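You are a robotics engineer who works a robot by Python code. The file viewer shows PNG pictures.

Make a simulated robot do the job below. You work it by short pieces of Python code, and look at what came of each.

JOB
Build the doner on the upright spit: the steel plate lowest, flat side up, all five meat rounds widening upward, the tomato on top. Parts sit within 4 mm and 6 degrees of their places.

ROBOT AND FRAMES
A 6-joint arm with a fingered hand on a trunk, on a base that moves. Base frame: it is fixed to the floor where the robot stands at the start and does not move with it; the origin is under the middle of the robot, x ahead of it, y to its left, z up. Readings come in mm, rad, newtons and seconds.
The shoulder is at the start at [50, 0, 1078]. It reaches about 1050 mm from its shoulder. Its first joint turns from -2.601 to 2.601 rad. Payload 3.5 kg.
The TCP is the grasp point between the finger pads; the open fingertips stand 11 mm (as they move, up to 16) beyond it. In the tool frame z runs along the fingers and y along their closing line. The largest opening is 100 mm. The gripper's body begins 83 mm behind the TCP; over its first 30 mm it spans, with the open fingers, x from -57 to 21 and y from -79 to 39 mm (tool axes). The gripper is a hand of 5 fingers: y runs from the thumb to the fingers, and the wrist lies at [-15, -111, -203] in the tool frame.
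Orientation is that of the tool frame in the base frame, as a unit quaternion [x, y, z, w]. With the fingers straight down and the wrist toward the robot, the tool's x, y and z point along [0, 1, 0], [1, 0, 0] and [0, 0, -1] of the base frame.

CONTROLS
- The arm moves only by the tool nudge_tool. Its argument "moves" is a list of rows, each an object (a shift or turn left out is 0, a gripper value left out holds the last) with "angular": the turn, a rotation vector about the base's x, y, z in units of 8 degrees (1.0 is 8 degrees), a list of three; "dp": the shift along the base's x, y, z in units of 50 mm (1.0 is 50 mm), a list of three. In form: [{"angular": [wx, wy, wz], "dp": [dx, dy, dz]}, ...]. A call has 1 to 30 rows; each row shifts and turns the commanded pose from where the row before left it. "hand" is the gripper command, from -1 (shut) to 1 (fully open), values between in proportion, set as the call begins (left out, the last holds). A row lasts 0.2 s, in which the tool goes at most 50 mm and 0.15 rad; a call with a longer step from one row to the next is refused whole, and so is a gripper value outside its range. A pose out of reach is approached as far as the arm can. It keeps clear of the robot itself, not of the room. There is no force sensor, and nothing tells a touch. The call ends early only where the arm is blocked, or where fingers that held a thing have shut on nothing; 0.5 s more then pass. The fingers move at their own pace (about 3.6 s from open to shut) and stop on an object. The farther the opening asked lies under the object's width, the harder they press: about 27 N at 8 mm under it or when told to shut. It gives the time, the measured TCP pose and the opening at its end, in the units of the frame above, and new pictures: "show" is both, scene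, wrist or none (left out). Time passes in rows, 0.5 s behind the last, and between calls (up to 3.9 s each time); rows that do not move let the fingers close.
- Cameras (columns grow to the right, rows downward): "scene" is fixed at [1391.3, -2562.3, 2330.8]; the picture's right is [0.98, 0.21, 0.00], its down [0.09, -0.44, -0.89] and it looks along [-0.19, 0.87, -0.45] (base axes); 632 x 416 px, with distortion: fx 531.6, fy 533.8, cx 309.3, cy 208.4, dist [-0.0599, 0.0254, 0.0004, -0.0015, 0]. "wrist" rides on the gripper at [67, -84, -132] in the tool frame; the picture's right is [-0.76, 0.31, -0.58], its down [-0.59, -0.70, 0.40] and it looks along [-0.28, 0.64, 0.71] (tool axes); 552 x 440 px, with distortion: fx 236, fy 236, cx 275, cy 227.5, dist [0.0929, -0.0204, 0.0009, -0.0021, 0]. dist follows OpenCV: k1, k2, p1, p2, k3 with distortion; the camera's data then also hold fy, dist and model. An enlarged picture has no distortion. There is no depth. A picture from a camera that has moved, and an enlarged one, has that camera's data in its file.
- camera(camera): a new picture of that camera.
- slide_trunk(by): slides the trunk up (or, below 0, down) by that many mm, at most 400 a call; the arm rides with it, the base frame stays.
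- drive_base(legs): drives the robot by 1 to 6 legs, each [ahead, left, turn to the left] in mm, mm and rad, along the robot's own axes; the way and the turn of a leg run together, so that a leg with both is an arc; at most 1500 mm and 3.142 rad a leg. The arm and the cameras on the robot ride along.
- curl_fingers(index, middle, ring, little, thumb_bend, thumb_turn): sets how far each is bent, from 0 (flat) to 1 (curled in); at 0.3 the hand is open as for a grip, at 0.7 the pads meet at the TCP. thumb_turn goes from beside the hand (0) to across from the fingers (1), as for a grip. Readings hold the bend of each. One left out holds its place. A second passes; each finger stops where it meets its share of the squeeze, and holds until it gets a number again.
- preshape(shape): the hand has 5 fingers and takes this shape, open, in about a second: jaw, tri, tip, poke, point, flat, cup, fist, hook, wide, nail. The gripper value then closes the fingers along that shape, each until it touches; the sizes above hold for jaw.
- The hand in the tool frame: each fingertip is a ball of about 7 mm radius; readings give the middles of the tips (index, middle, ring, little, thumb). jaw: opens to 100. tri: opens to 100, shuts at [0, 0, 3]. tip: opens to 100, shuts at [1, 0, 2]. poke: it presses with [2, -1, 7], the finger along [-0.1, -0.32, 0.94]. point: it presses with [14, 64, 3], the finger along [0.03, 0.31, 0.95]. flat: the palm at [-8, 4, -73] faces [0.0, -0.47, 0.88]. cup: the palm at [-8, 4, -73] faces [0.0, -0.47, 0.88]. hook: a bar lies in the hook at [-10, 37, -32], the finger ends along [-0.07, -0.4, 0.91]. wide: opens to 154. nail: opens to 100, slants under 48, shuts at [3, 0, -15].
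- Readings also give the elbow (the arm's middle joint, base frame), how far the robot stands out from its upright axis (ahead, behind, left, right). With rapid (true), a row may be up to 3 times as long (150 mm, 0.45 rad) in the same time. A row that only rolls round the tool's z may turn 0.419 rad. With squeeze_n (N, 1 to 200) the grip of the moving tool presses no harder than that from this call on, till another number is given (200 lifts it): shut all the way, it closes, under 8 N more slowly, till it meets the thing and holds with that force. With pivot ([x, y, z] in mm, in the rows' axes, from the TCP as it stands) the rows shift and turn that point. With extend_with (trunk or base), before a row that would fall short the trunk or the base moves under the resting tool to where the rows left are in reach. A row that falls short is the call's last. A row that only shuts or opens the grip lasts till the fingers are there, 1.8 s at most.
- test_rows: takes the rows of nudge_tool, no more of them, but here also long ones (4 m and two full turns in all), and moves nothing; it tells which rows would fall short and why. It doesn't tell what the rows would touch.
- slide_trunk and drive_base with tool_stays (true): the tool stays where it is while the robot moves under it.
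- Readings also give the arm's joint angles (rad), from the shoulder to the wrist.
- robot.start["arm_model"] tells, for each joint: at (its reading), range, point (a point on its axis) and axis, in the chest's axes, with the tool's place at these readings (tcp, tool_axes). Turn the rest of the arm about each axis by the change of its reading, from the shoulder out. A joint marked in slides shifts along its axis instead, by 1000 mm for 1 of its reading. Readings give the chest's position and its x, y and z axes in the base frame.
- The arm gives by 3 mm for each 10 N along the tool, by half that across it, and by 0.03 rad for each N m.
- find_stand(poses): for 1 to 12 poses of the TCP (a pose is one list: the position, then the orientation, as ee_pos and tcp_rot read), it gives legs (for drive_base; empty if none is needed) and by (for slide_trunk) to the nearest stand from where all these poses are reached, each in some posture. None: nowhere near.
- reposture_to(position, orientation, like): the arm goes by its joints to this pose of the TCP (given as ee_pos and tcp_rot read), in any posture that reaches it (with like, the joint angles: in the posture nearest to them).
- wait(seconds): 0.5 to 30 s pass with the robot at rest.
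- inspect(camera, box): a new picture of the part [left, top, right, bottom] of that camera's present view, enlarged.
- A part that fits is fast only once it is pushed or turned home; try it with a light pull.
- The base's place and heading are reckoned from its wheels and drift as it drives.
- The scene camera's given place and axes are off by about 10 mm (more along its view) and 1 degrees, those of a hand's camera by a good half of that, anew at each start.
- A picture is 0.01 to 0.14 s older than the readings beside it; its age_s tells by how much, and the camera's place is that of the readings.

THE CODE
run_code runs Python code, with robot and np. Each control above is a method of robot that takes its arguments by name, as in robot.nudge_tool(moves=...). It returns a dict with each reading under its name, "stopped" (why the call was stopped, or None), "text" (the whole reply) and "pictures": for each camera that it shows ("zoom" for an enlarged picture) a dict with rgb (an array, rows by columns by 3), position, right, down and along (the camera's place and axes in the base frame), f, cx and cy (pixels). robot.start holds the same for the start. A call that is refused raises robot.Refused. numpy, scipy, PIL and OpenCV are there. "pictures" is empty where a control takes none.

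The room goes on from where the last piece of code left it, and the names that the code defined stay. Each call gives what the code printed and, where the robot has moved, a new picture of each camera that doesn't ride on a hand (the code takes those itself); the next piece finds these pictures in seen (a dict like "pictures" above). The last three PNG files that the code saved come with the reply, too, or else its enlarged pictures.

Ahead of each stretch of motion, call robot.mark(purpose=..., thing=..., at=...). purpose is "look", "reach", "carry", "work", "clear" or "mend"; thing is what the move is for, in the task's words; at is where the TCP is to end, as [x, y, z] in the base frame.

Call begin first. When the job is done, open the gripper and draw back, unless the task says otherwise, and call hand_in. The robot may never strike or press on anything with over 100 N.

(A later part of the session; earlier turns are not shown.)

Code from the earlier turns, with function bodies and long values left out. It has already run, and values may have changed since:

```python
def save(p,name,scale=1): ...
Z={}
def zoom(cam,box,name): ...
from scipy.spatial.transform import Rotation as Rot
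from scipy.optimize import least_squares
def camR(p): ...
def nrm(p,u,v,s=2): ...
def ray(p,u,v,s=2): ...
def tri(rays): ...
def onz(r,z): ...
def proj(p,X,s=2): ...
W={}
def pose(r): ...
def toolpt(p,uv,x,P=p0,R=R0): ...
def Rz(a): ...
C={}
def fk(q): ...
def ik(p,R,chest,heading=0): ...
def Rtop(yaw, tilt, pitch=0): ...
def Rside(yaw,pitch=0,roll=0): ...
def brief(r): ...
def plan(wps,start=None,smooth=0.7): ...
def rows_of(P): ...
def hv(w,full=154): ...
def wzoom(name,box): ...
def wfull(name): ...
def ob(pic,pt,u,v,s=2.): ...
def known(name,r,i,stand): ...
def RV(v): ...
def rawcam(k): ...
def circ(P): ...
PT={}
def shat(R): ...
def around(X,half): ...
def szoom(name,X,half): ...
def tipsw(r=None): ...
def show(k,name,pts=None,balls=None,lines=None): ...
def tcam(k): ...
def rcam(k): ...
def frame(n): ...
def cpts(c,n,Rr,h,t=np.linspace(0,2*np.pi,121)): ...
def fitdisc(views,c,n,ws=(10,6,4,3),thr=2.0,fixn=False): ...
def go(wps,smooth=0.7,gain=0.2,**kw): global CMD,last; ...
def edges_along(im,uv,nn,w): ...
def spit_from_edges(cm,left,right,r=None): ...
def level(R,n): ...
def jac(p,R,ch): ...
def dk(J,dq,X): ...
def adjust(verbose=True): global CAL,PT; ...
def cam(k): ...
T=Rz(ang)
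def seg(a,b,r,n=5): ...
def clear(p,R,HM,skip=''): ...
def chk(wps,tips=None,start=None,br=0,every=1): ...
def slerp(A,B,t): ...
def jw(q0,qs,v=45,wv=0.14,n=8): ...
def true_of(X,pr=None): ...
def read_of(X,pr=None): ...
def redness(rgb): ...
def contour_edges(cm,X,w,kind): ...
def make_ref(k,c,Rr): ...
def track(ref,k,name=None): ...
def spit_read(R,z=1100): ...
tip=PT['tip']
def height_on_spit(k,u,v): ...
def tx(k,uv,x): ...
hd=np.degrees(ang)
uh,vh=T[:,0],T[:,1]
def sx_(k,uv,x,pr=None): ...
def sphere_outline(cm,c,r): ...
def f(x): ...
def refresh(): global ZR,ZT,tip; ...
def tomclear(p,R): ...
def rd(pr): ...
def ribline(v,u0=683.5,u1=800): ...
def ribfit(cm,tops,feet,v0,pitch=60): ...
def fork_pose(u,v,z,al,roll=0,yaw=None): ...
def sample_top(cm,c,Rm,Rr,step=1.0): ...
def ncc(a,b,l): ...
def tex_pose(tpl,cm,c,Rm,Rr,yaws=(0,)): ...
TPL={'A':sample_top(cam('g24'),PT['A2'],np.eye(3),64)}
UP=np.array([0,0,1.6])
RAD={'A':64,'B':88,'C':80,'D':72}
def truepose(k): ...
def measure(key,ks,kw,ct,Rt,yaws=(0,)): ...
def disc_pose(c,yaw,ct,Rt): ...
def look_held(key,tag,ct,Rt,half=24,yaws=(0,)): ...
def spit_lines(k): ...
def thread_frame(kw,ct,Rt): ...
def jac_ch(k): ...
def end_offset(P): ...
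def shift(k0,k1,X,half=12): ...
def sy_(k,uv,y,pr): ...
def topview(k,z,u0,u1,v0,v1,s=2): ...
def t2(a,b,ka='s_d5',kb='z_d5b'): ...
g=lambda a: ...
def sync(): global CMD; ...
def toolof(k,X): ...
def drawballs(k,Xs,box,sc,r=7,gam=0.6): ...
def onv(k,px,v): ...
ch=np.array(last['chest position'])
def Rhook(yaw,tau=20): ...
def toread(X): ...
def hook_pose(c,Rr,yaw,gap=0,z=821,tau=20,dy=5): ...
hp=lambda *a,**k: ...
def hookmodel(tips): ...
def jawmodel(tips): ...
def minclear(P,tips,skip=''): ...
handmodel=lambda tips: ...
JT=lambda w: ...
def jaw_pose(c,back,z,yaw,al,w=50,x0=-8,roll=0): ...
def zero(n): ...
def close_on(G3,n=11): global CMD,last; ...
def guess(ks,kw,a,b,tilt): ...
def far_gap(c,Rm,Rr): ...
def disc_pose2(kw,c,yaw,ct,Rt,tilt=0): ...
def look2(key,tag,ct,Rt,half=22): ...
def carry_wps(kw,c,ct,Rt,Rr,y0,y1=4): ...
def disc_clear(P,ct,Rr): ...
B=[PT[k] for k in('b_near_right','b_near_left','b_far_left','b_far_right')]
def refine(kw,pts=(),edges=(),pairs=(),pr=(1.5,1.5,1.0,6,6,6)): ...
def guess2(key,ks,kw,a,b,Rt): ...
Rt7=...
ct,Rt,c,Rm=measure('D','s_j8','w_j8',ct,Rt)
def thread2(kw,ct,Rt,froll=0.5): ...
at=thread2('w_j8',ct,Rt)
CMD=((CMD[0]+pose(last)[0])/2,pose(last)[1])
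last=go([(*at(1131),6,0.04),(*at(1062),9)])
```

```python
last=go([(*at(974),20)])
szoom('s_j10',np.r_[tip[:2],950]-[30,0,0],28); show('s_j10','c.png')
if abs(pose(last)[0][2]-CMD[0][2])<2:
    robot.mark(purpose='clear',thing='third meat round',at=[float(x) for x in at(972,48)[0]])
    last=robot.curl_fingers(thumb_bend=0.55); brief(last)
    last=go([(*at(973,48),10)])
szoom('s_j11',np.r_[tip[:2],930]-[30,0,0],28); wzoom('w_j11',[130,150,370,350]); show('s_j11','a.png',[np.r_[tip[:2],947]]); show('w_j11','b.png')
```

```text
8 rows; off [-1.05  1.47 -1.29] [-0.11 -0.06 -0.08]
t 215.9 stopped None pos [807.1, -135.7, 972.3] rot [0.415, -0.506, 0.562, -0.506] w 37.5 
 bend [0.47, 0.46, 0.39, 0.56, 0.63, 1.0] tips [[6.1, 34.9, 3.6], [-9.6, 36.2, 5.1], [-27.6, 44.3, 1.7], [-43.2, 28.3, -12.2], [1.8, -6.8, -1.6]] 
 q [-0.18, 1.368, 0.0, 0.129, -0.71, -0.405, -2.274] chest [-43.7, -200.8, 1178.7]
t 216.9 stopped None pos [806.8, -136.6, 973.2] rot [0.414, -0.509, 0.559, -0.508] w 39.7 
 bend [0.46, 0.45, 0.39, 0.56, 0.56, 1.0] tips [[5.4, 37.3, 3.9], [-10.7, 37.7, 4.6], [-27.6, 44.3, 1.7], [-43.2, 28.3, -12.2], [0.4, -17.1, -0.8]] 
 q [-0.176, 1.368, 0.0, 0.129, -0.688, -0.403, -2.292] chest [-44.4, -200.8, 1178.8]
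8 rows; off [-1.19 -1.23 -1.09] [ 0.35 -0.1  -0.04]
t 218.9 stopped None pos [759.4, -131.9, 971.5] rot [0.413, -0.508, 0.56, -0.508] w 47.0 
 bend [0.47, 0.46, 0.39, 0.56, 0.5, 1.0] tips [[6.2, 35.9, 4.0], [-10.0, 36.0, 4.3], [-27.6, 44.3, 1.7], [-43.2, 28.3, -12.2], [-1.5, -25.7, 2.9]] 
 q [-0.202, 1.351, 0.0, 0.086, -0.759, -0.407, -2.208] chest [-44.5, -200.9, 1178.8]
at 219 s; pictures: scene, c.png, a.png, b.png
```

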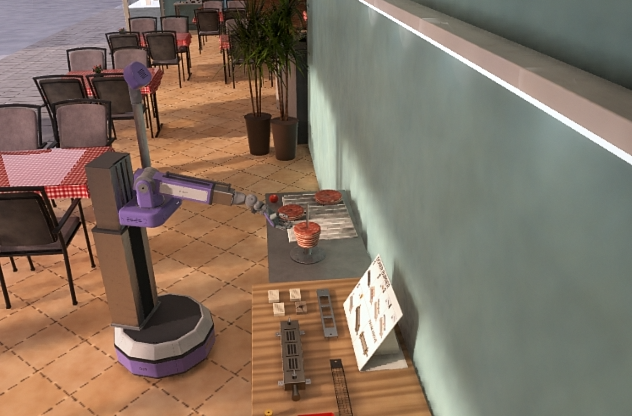

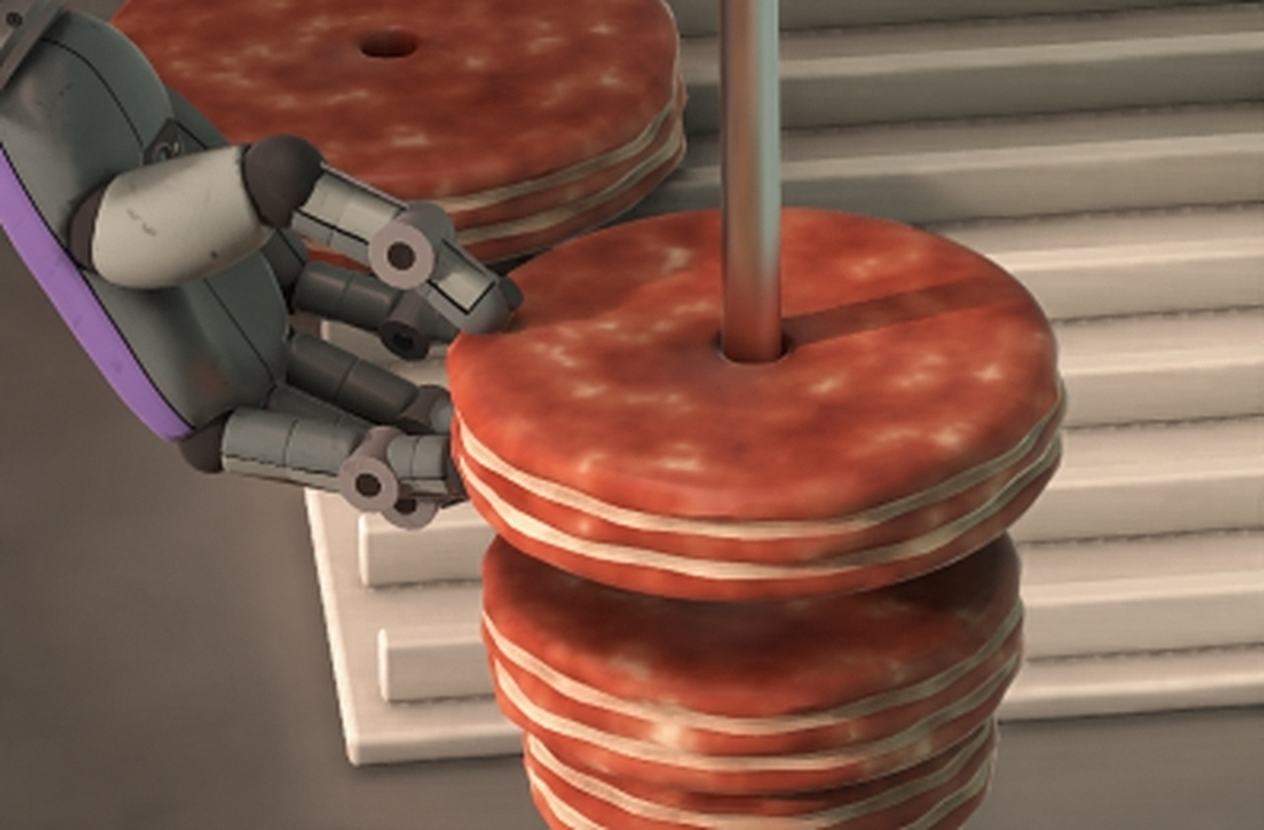

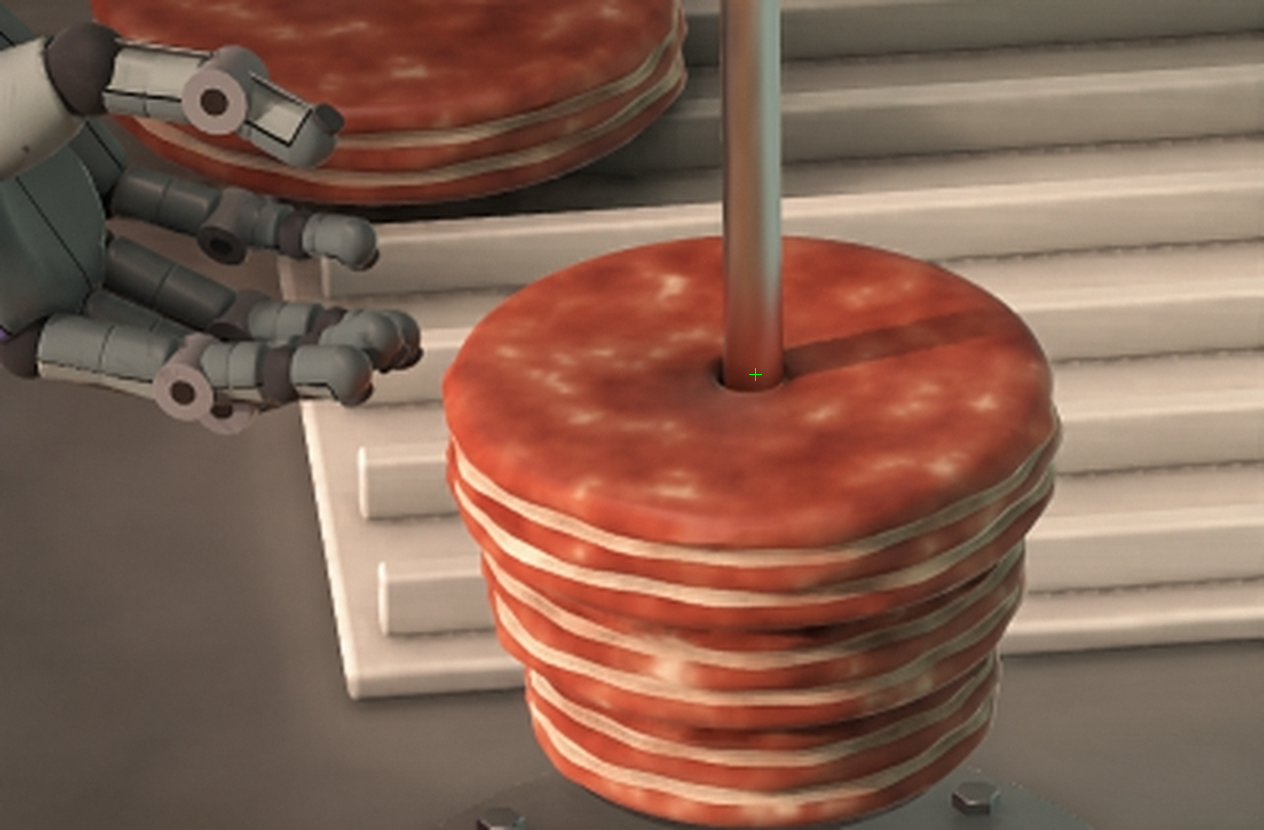

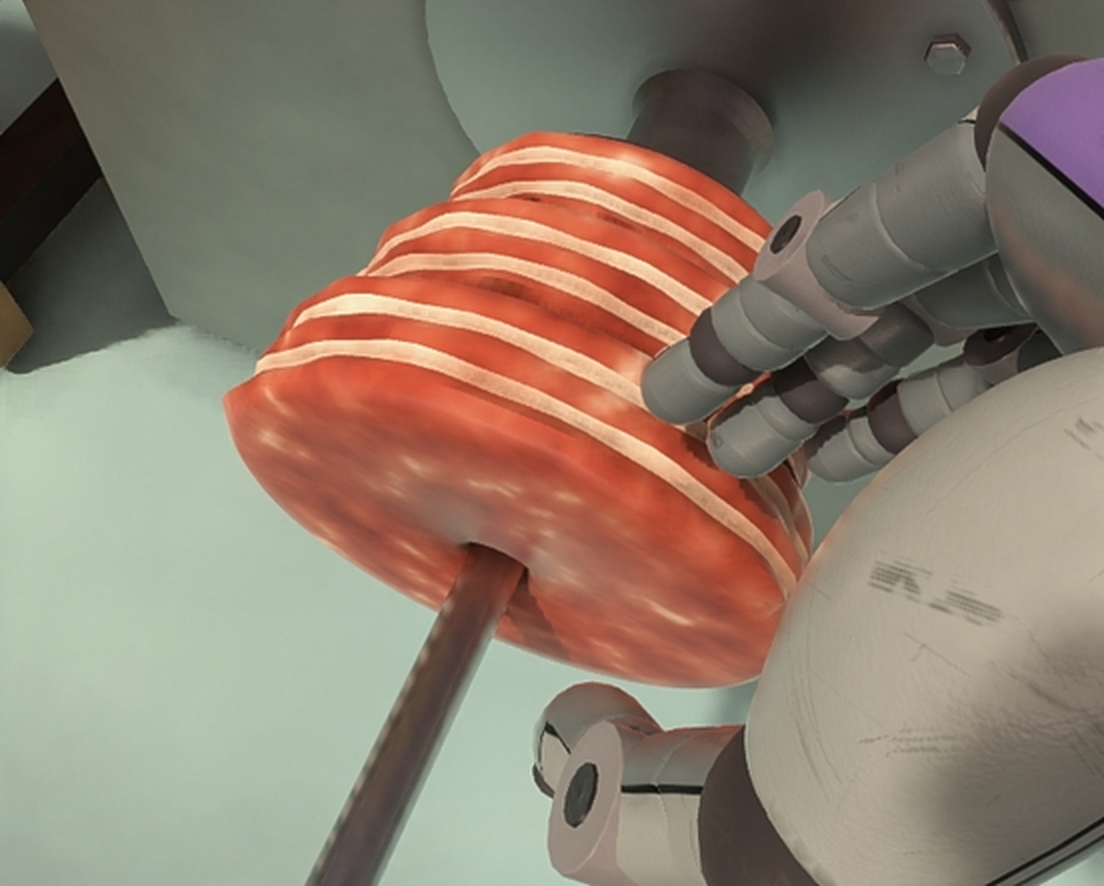

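```python
print(height_on_spit('s_j11',753,372))
STACK=[(65,918),(73,950)]
MID=np.array([-8,72,-0.2]); ST=np.array([[7.8,68.6,-6.3],[-11.1,72,-0.2],[-29,70,-6],[-44,60,-24],[0,-58,3]])
def st_pose(c,back,z,yaw,al=-22,roll=0):
    R=Rside(yaw,al,roll); a=Rz(np.radians(yaw))[:,0]; X=toread(c)-back*a; X[2]=z
    return X-R@MID,R
yC=hd+2
G0=st_pose(C['C'],100,806,yC)
q0=ik(*CMD,ch)[0]; q1=ik(G0[0]+[0,0,25]-8*uh,G0[1],ch)[0]; qm=(q0+q1)/2; qm[3]-=0.02; print(q0,q1)
wps=jw(q0,[qm,q1],v=42,n=4)+[(*G0,12)]
P=plan(wps,CMD); m=minclear(P,JT(100)); print(len(P),m)
assert m.get('C',99)>8 and m.get('stack',99)>10 and m['table']>4
robot.mark(purpose='reach',thing='fourth meat round',at=[float(x) for x in st_pose(C['C'],43,794.5,yC)[0]])
last=go(wps,hand=1)
last=robot.curl_fingers(index=0.205,middle=0.214,ring=0.212,little=0.25); brief(last); print(tipsw()@T)
szoom('s_k1',T@[610,40,815],18); wzoom('z_k1',[265,125,405,265]); show('z_k1','b.png'); show('s_k1','a.png')
```

```text
[ 865.57 -136.62  947.43]
[-0.2   1.35  0.    0.09 -0.76 -0.41 -2.21] [-0.81  1.08  0.    0.06 -1.94 -0.5  -1.02]
16 {'stack': 13, 'C': 9, 'table': 14}
15 rows; off [-1.08  0.63  0.67] [ 0.28  0.13 -0.02]
t 222.9 stopped None pos [564.3, 208.4, 873.5] rot [-0.453, 0.328, -0.482, 0.674] w 99.7 
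 bend [0.31, 0.3, 0.3, 0.3, 0.28, 0.98] tips [[6.4, 54.5, 0.6], [-10.8, 57.5, 4.3], [-28.1, 56.8, 0.8], [-43.0, 53.1, -21.4], [-0.6, -58.4, 3.3]] 
 q [-0.805, 1.052, 0.0, 0.079, -1.998, -0.508, -0.951] chest [-44.6, -199.8, 1178.3]
t 223.8 stopped None pos [564.6, 208.2, 873.5] rot [-0.453, 0.328, -0.482, 0.674] w 113.1 
 bend [0.21, 0.21, 0.2, 0.25, 0.08, 1.0] tips [[7.2, 68.5, -6.6], [-11.4, 72.1, -0.6], [-28.6, 69.5, -4.8], [-45.5, 56.9, -22.8], [-0.6, -58.4, 3.3]] 
 q [-0.803, 1.052, 0.0, 0.08, -2.0, -0.508, -0.949] chest [-44.6, -199.8, 1178.3]
[[620.32  31.36 807.47]
 [626.58  50.19 806.47]
 [621.12  67.21 807.41]
 [599.15  83.33 812.45]
 [581.81  37.17 928.9 ]]
at 224 s; pictures: scene, b.png, a.png
```

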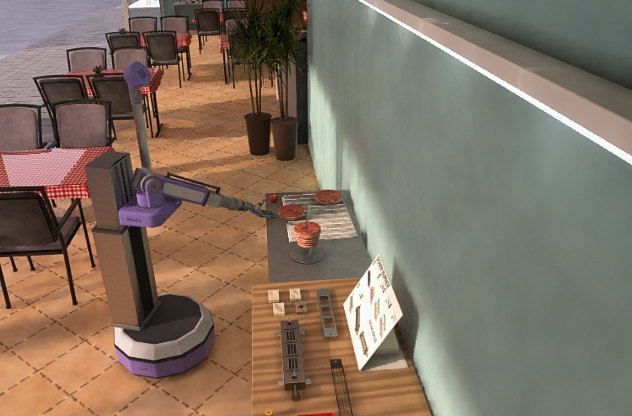

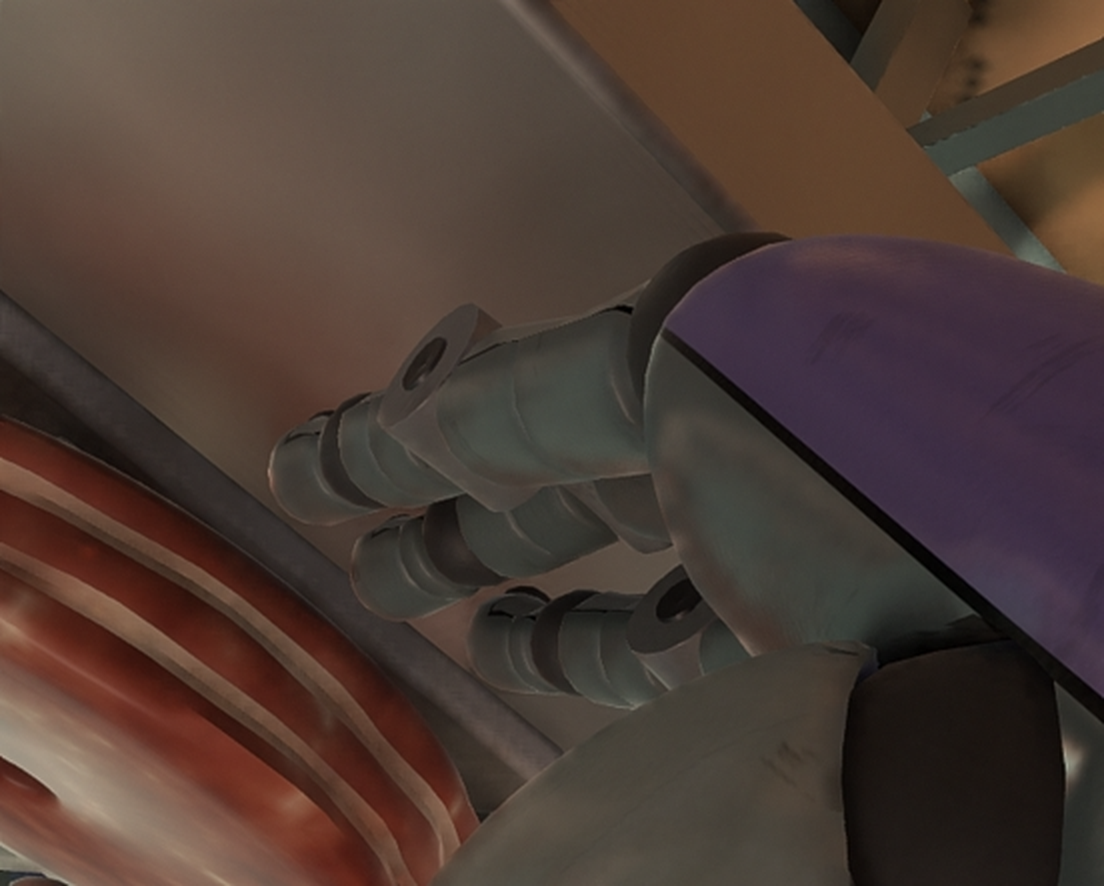

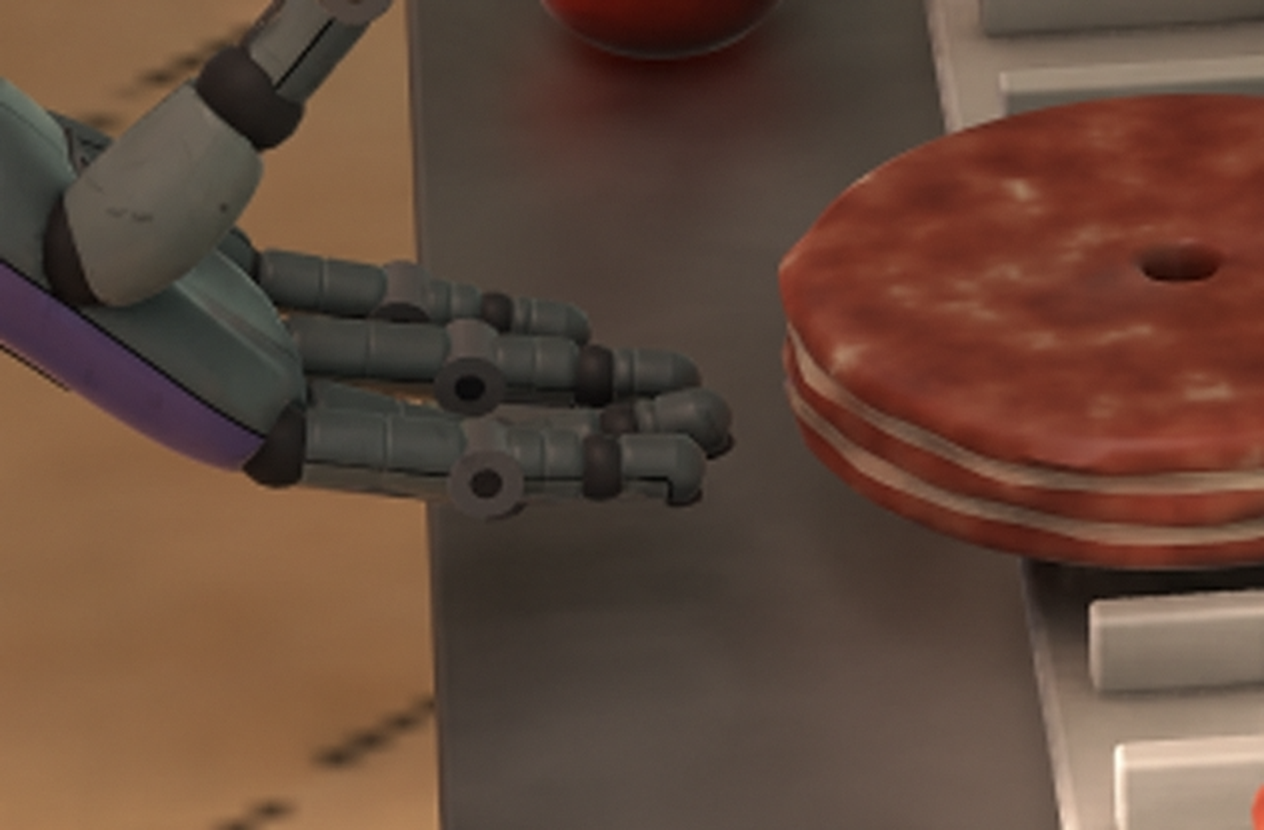

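```python
for n,a,b in[('idxPIP',(486,483),(424,363)),('ringPIP',(468,387),(678,598)),('idx',(668,467),(325,472)),('mid',(694,424),(402,568)),('ring',(663,388),(512,646))]:
    X,e=tri([ray(cam('s_k1'),*a),ray(cam('z_k1'),*b)]); print(n,X@T,e,toolof('z_k1',X))
    if n=='idxPIP': vi=X@vh
for dv in(16.5,18.5): X=onv('s_k1',(497/2,483/2),vi+dv); print('midPIP',X@T,toolof('z_k1',X))
X=onv('s_k1',(278/2,487/2),vi+7-5); print('MCP low',X@T)
print(truepose('z_k1')[0]@T,CMD[0]@T)
X,e=tri([ray(cam('s_j3'),493,514),ray(cam('z_j3'),587,247)]); print('D insertion idxPIP',X@T,e)
print(onz(ray(cam('s_k1'),1178,262),838.9)@T, onz(ray(cam('s_k1'),1028,620),790.8)@T)
```

```text
idxPIP [581.18  18.07 810.3 ] [0.08, 0.08] [ 16.38  53.74 -39.28]
ringPIP [578.23  57.39 812.12] [0.27, 0.27] [-23.02  51.61 -40.12]
idx [618.23  28.65 806.8 ] [0.37, 0.37] [ 7.11 71.04 -5.93]
mid [624.07  47.72 806.68] [0.63, 0.63] [-11.75  73.65   0.02]
ring [618.3   65.05 807.1 ] [1.39, 1.39] [-29.26  71.38  -4.64]
midPIP [583.37  34.57 801.25] [  0.    63.22 -40.13]
midPIP [583.36  36.57 800.2 ] [ -1.99  64.23 -40.47]
MCP low [539.23  20.07 810.3 ]
[596.89  34.76 874.91] [601.04  37.06 872.97]
D insertion idxPIP [ 643.23 -153.23  804.7 ] [0.88, 0.88]
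[723.73  46.45 838.9 ] [689.01 -14.94 790.8 ]
at 224 s; pictures: none, as the robot has not moved
```

```python
last=robot.curl_fingers(index=0.187,middle=0.226,ring=0.19,little=0.225); print(tipsw()@T)
G1=st_pose(C['C'],92,796.8,yC); G2=st_pose(C['C'],42,796.6,yC)
last=go([(*G1,5),(*G2,7)],smooth=0.5,gain=0); print(tipsw()@T)
szoom('s_k2',T@[660,40,815],18); wzoom('z_k2',[200,130,400,330]); show('z_k2','b.png'); show('s_k2','a.png',[C['C']])
```

```text
[[620.1   31.07 802.95]
 [626.54  50.28 807.64]
 [620.12  67.49 803.45]
 [597.68  83.6  808.85]
 [581.81  37.17 928.9 ]]
12 rows; off [-0.62 -0.83  0.97] [ 0.28  0.13 -0.02]
t 227.4 stopped None pos [619.7, 225.5, 864.4] rot [-0.453, 0.328, -0.482, 0.674] w 116.2 
 bend [0.18, 0.22, 0.18, 0.22, 0.07, 1.0] tips [[7.5, 72.6, -8.5], [-11.5, 71.0, -0.2], [-28.9, 72.8, -7.2], [-45.8, 59.7, -25.5], [-0.6, -58.4, 3.3]] 
 q [-0.752, 1.08, 0.0, 0.129, -2.011, -0.456, -0.965] chest [-44.4, -199.7, 1178.3]
[[677.85  31.84 793.85]
 [684.29  51.05 798.54]
 [677.87  68.26 794.35]
 [655.43  84.37 799.75]
 [639.56  37.94 919.8 ]]
at 227 s; pictures: scene, b.png, a.png
```

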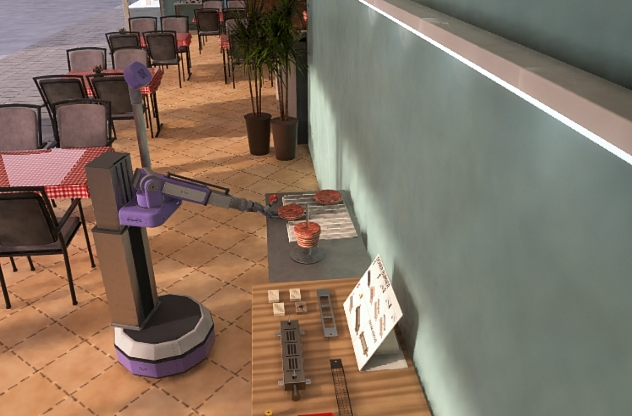

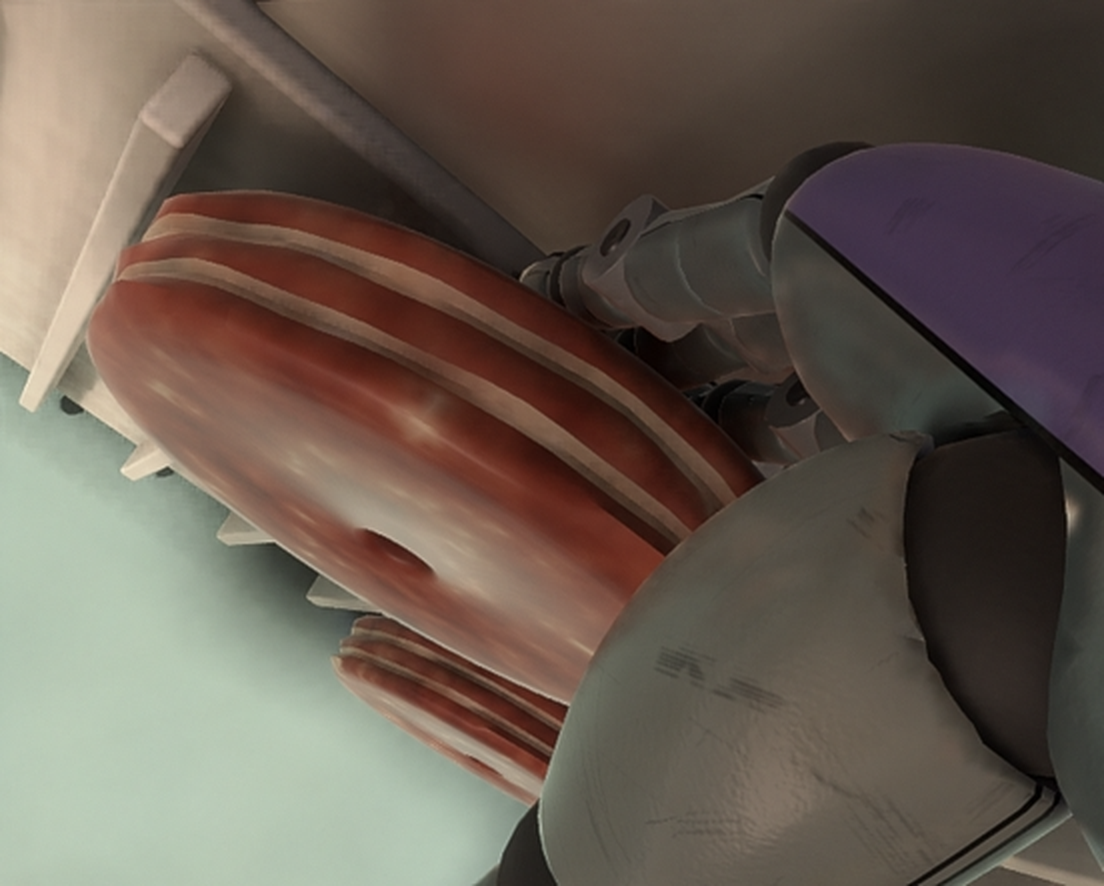

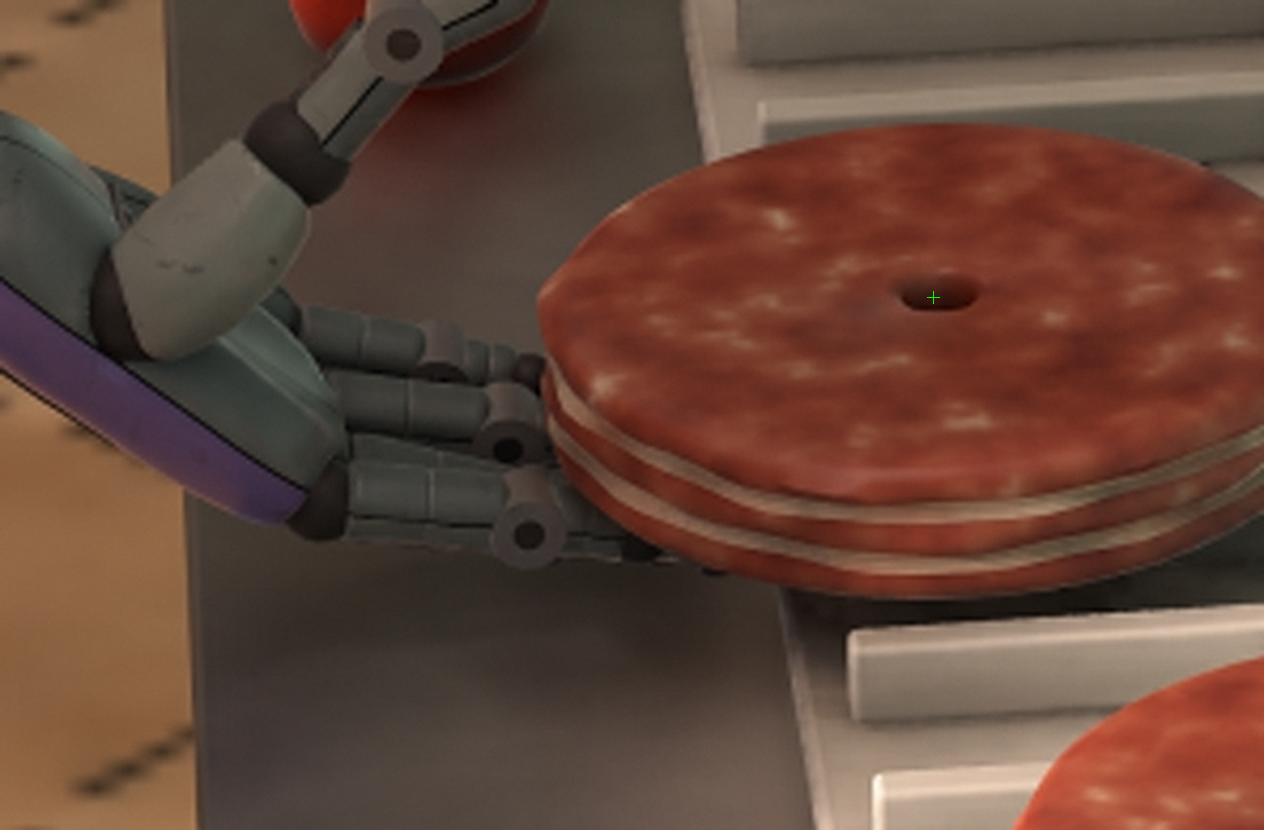

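```python
def close_on(G3,n=17):
    global last,CMD
    P=[(CMD[0]+(G3[0]-CMD[0])*t,slerp(CMD[1],G3[1],t)) for t in np.linspace(0,1,n+1)]
    last=robot.nudge_tool(moves=rows_of(P)+zero(2),hand=-1); CMD=G3; print('off',pose(last)[0]-CMD[0]); brief(last)
G3=jaw_pose(C['C'],40,831,yC,-1,32); print(G3[0],ik(*G3,ch)[0])
close_on(G3)
szoom('s_k3',T@[690,40,830],20); wzoom('z_k3',[110,160,370,380]); show('z_k3','b.png'); show('s_k3','a.png',[C['C']])
```

```text
[643.43 234.14 853.93] [-0.72  1.21  0.    0.14 -0.82 -0.44 -2.14]
off [ 0.27  1.96 -1.53]
t 231.6 stopped None pos [643.7, 236.1, 852.4] rot [-0.57, 0.408, -0.416, 0.58] w 46.2 
 bend [0.46, 0.46, 0.34, 0.39, 0.64, 1.0] tips [[6.2, 36.4, 4.0], [-11.1, 36.5, 4.3], [-28.0, 50.8, 2.4], [-41.5, 44.9, -16.0], [2.3, -5.9, -3.6]] 
 q [-0.721, 1.215, 0.0, 0.143, -0.826, -0.438, -2.128] chest [-44.2, -199.6, 1178.2]
at 232 s; pictures: scene, b.png, a.png
```

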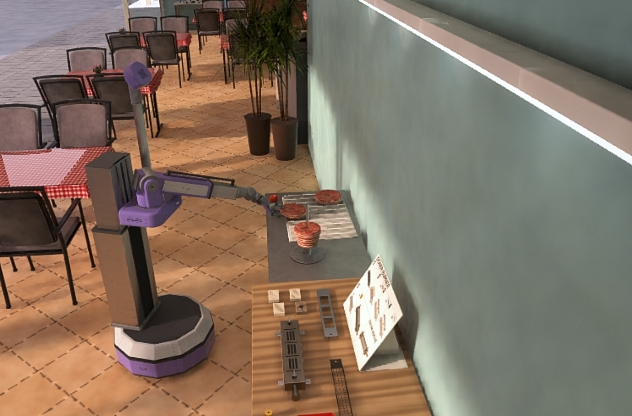

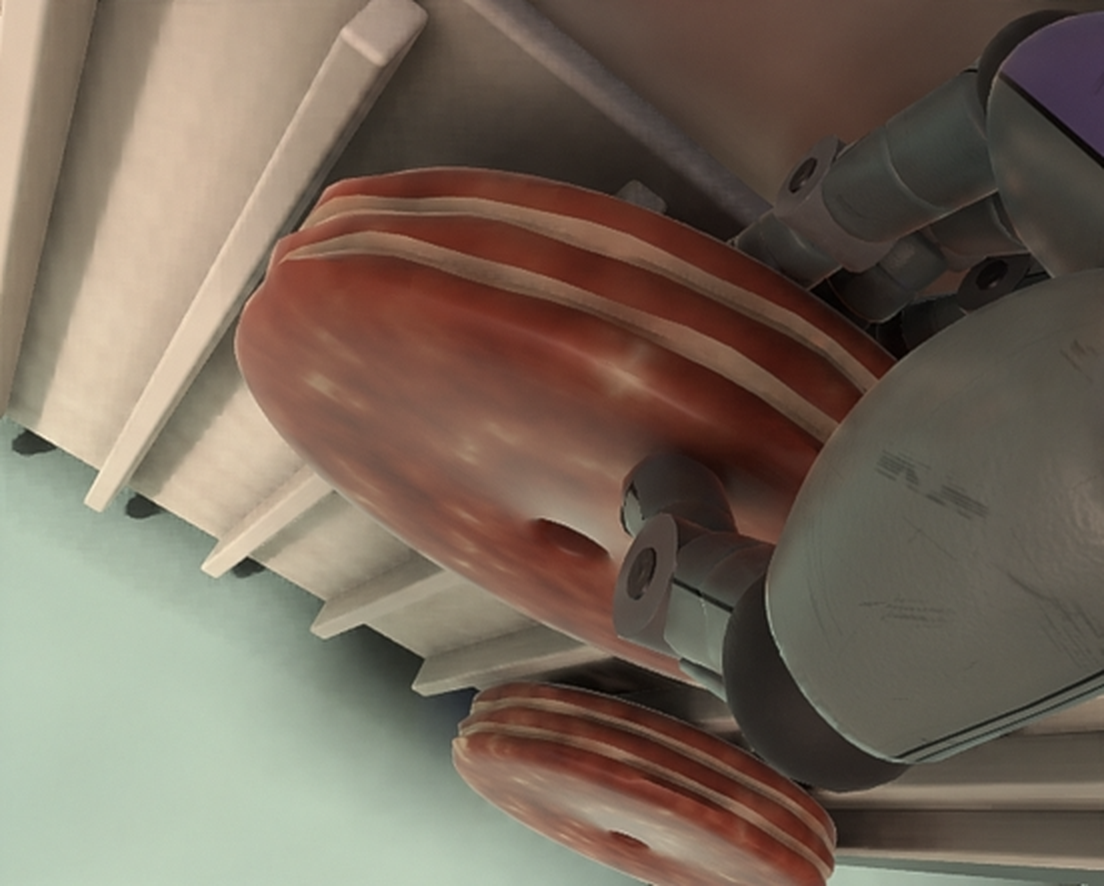

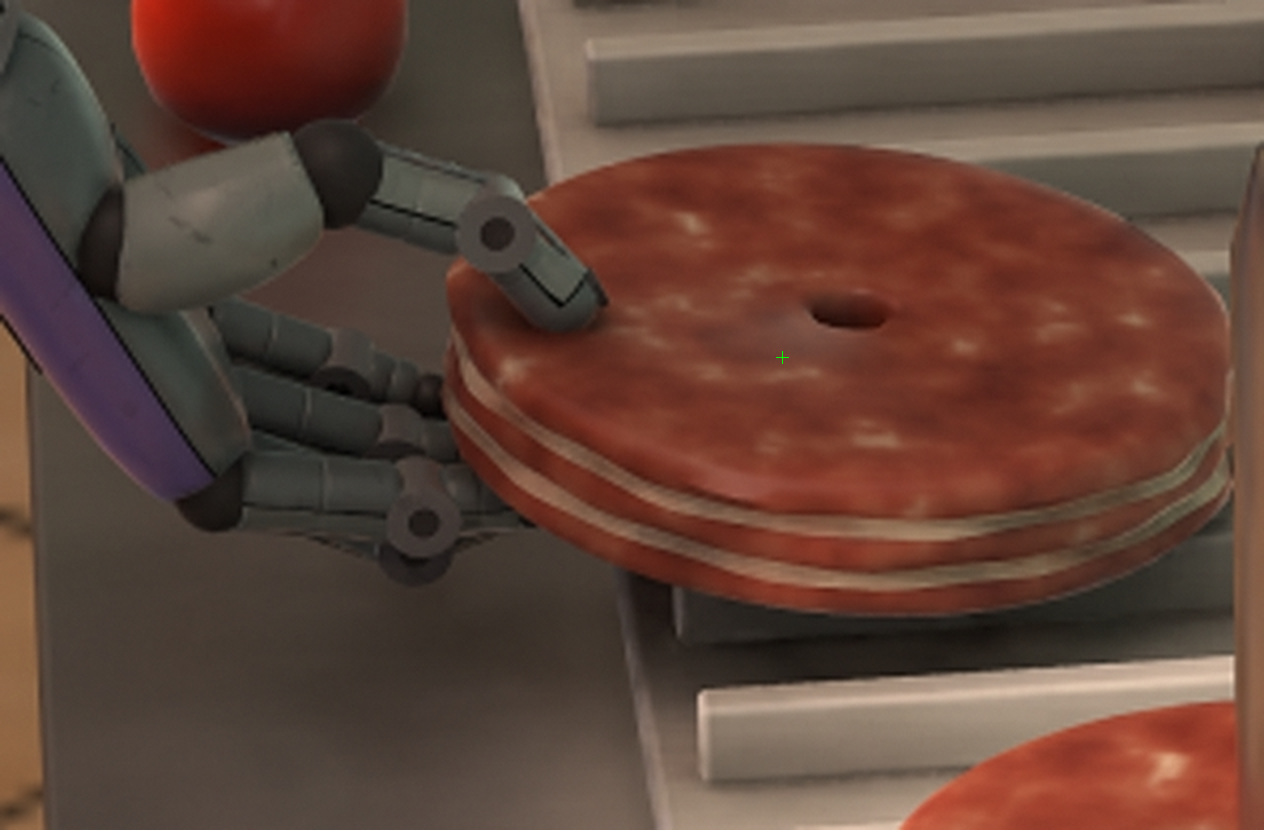

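```python
p,R=truepose('z_k3')
ct,Rt=guess2('C','s_k3','z_k3',(847,309),(570,538),R.T@RV(np.radians(7)*vh)); ct,Rt,c,Rm=measure('C','s_k3','z_k3',ct,Rt)
robot.mark(purpose='carry',thing='fourth meat round',at=[815.,-137.,1010.])
last=go([(CMD[0]+[0,0,32],Rside(yC,-9,1.5),5,0.03)])
def look2(key,tag,ct,Rt,half=22):
    p,R=pose(last); c=p+R@ct
    szoom('s_'+tag,c+[0,0,-15]-20*R[:,2],half); wzoom('w_'+tag,[110,150,370,370])
    p,R=truepose('w_'+tag); cs=cam('s_'+tag); best=None; piv=np.array([-2,30,4.])
    for rz in(-6,-3,0,3,6):
      for rx in(-6,-3,0,3):
        for d in([0,0,0],[2,0,0],[-2,0,0],[0,0,2],[0,0,-2]):
            M=RV(np.radians([rx,0,rz])); c1=piv+M@(ct-piv)+R.T@d; q=ncc(TPL[key],sample_top(cs,p+R@c1,R@M@Rt,RAD[key]),1)
            if best is None or q>best[0]: best=(q,c1,M@Rt)
    out=measure(key,'s_'+tag,'w_'+tag,best[1],best[2]); print('since last',out[0]-ct,Rot.from_matrix(out[1]@Rt.T).as_rotvec(degrees=True))
    show('s_'+tag,'a.png',[out[2],tip]); show('w_'+tag,'b.png',[out[2]],None,spit_lines('w_'+tag) if np.linalg.norm(c-tip)<100 else None); return out
ct,Rt,c,Rm=look2('C','k4',ct,Rt,24)
```

```text
hole [691.37 258.53 846.21] [0.25, 0.25]
top centre [691.76 259.47 847.  ] gap [0.1, 0.1] lean scene [6.01 1.97] wrist [5.03 2.08] ncc 0.84 0.43 
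 in hand [-8.79  7.53 57.49] [  0.12 -56.86   7.1 ] change [-0.78  0.8   0.46] [ 0.93 -1.59 -0.1 ]
10 rows; off [-0.43  2.76 -0.43] [-0.05  0.2   0.11]
t 234.8 stopped None pos [643.0, 236.9, 885.5] rot [-0.523, 0.387, -0.435, 0.622] w 41.0 
 bend [0.46, 0.45, 0.34, 0.52, 0.62, 1.0] tips [[6.1, 38.0, 3.9], [-10.4, 37.8, 4.5], [-28.0, 50.8, 2.4], [-43.6, 33.7, -13.3], [3.2, -6.4, -1.8]] 
 q [-0.724, 1.215, 0.0, 0.129, -1.131, -0.372, -1.82] chest [-44.0, -199.7, 1178.3]
top centre [696.52 257.48 879.41] gap [0.2, 0.2] lean scene [ 7.78 -0.9 ] wrist [ 8.72 -0.07] ncc 0.85 0.21 
 in hand [-5.68 15.39 59.49] [  1.76 -55.    15.96] change [2.02 0.49 0.23] [-3.22  3.77 -2.34]
since last [3.11 7.86 2.  ] [-9.12  3.97  0.86]
at 235 s; pictures: scene, a.png, b.png
```

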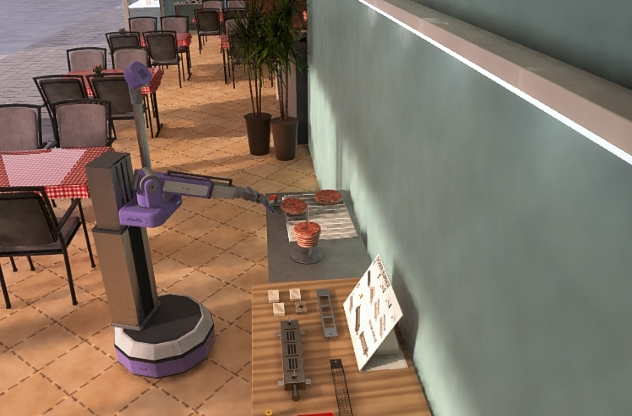

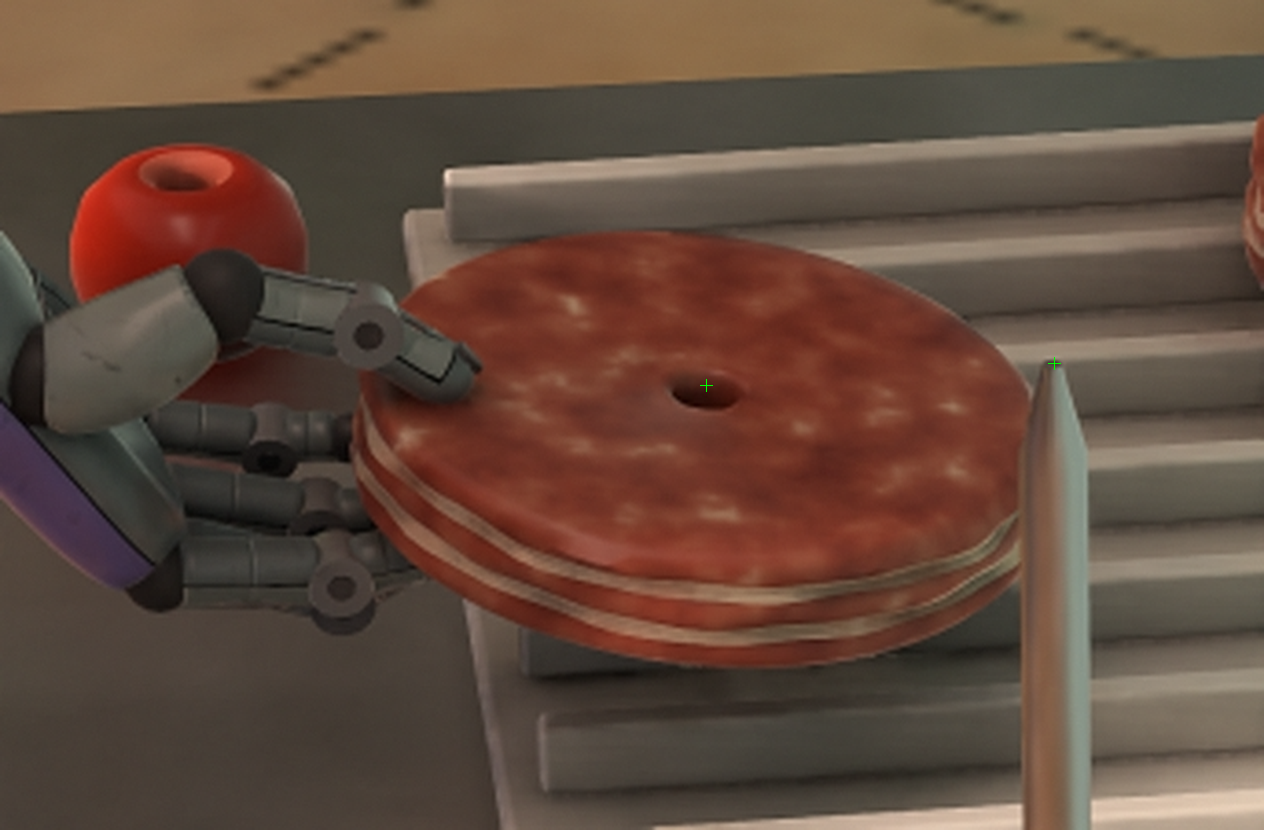

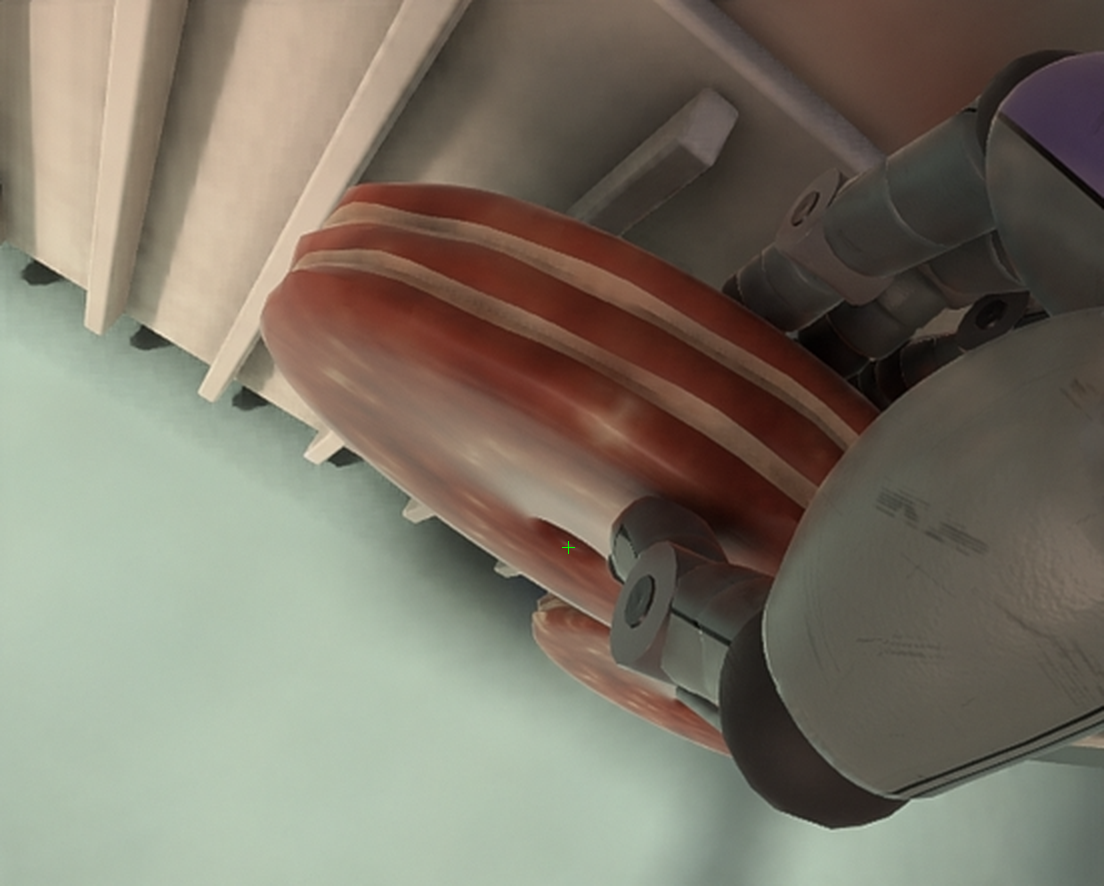

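```python
L1=disc_pose2('w_k4',c+[0,0,20]-15*vh,yC-2,ct,Rt); L1=(L1[0],RV(np.radians(1.2)*uh)@L1[1])
last=go([(*L1,7,0.035)])
ct,Rt,c,Rm=look2('C','k5',ct,Rt,24)
```

```text
7 rows; off [0.06 0.14 0.66] [ 0.16 -0.05 -0.03]
t 236.4 stopped None pos [646.0, 225.2, 898.5] rot [-0.481, 0.358, -0.482, 0.639] w 41.4 
 bend [0.46, 0.45, 0.34, 0.52, 0.62, 1.0] tips [[5.8, 37.9, 3.1], [-10.4, 37.8, 4.5], [-28.0, 50.8, 2.4], [-42.0, 33.7, -12.8], [2.7, -5.8, -3.5]] 
 q [-0.733, 1.185, 0.0, 0.129, -1.548, -0.419, -1.431] chest [-44.0, -199.8, 1178.3]
top centre [700.04 243.46 901.07] gap [0.31, 0.31] lean scene [-1.21 -2.31] wrist [-0.78 -2.53] ncc 0.85 0.39 
 in hand [-5.02 15.24 59.63] [  2.43 -55.4   14.41] change [ 0.65 -0.14  0.15] [ 1.65 -1.03  0.98]
since last [ 0.65 -0.14  0.15] [ 1.65 -1.03  0.98]
at 236 s; pictures: scene, a.png, b.png
```

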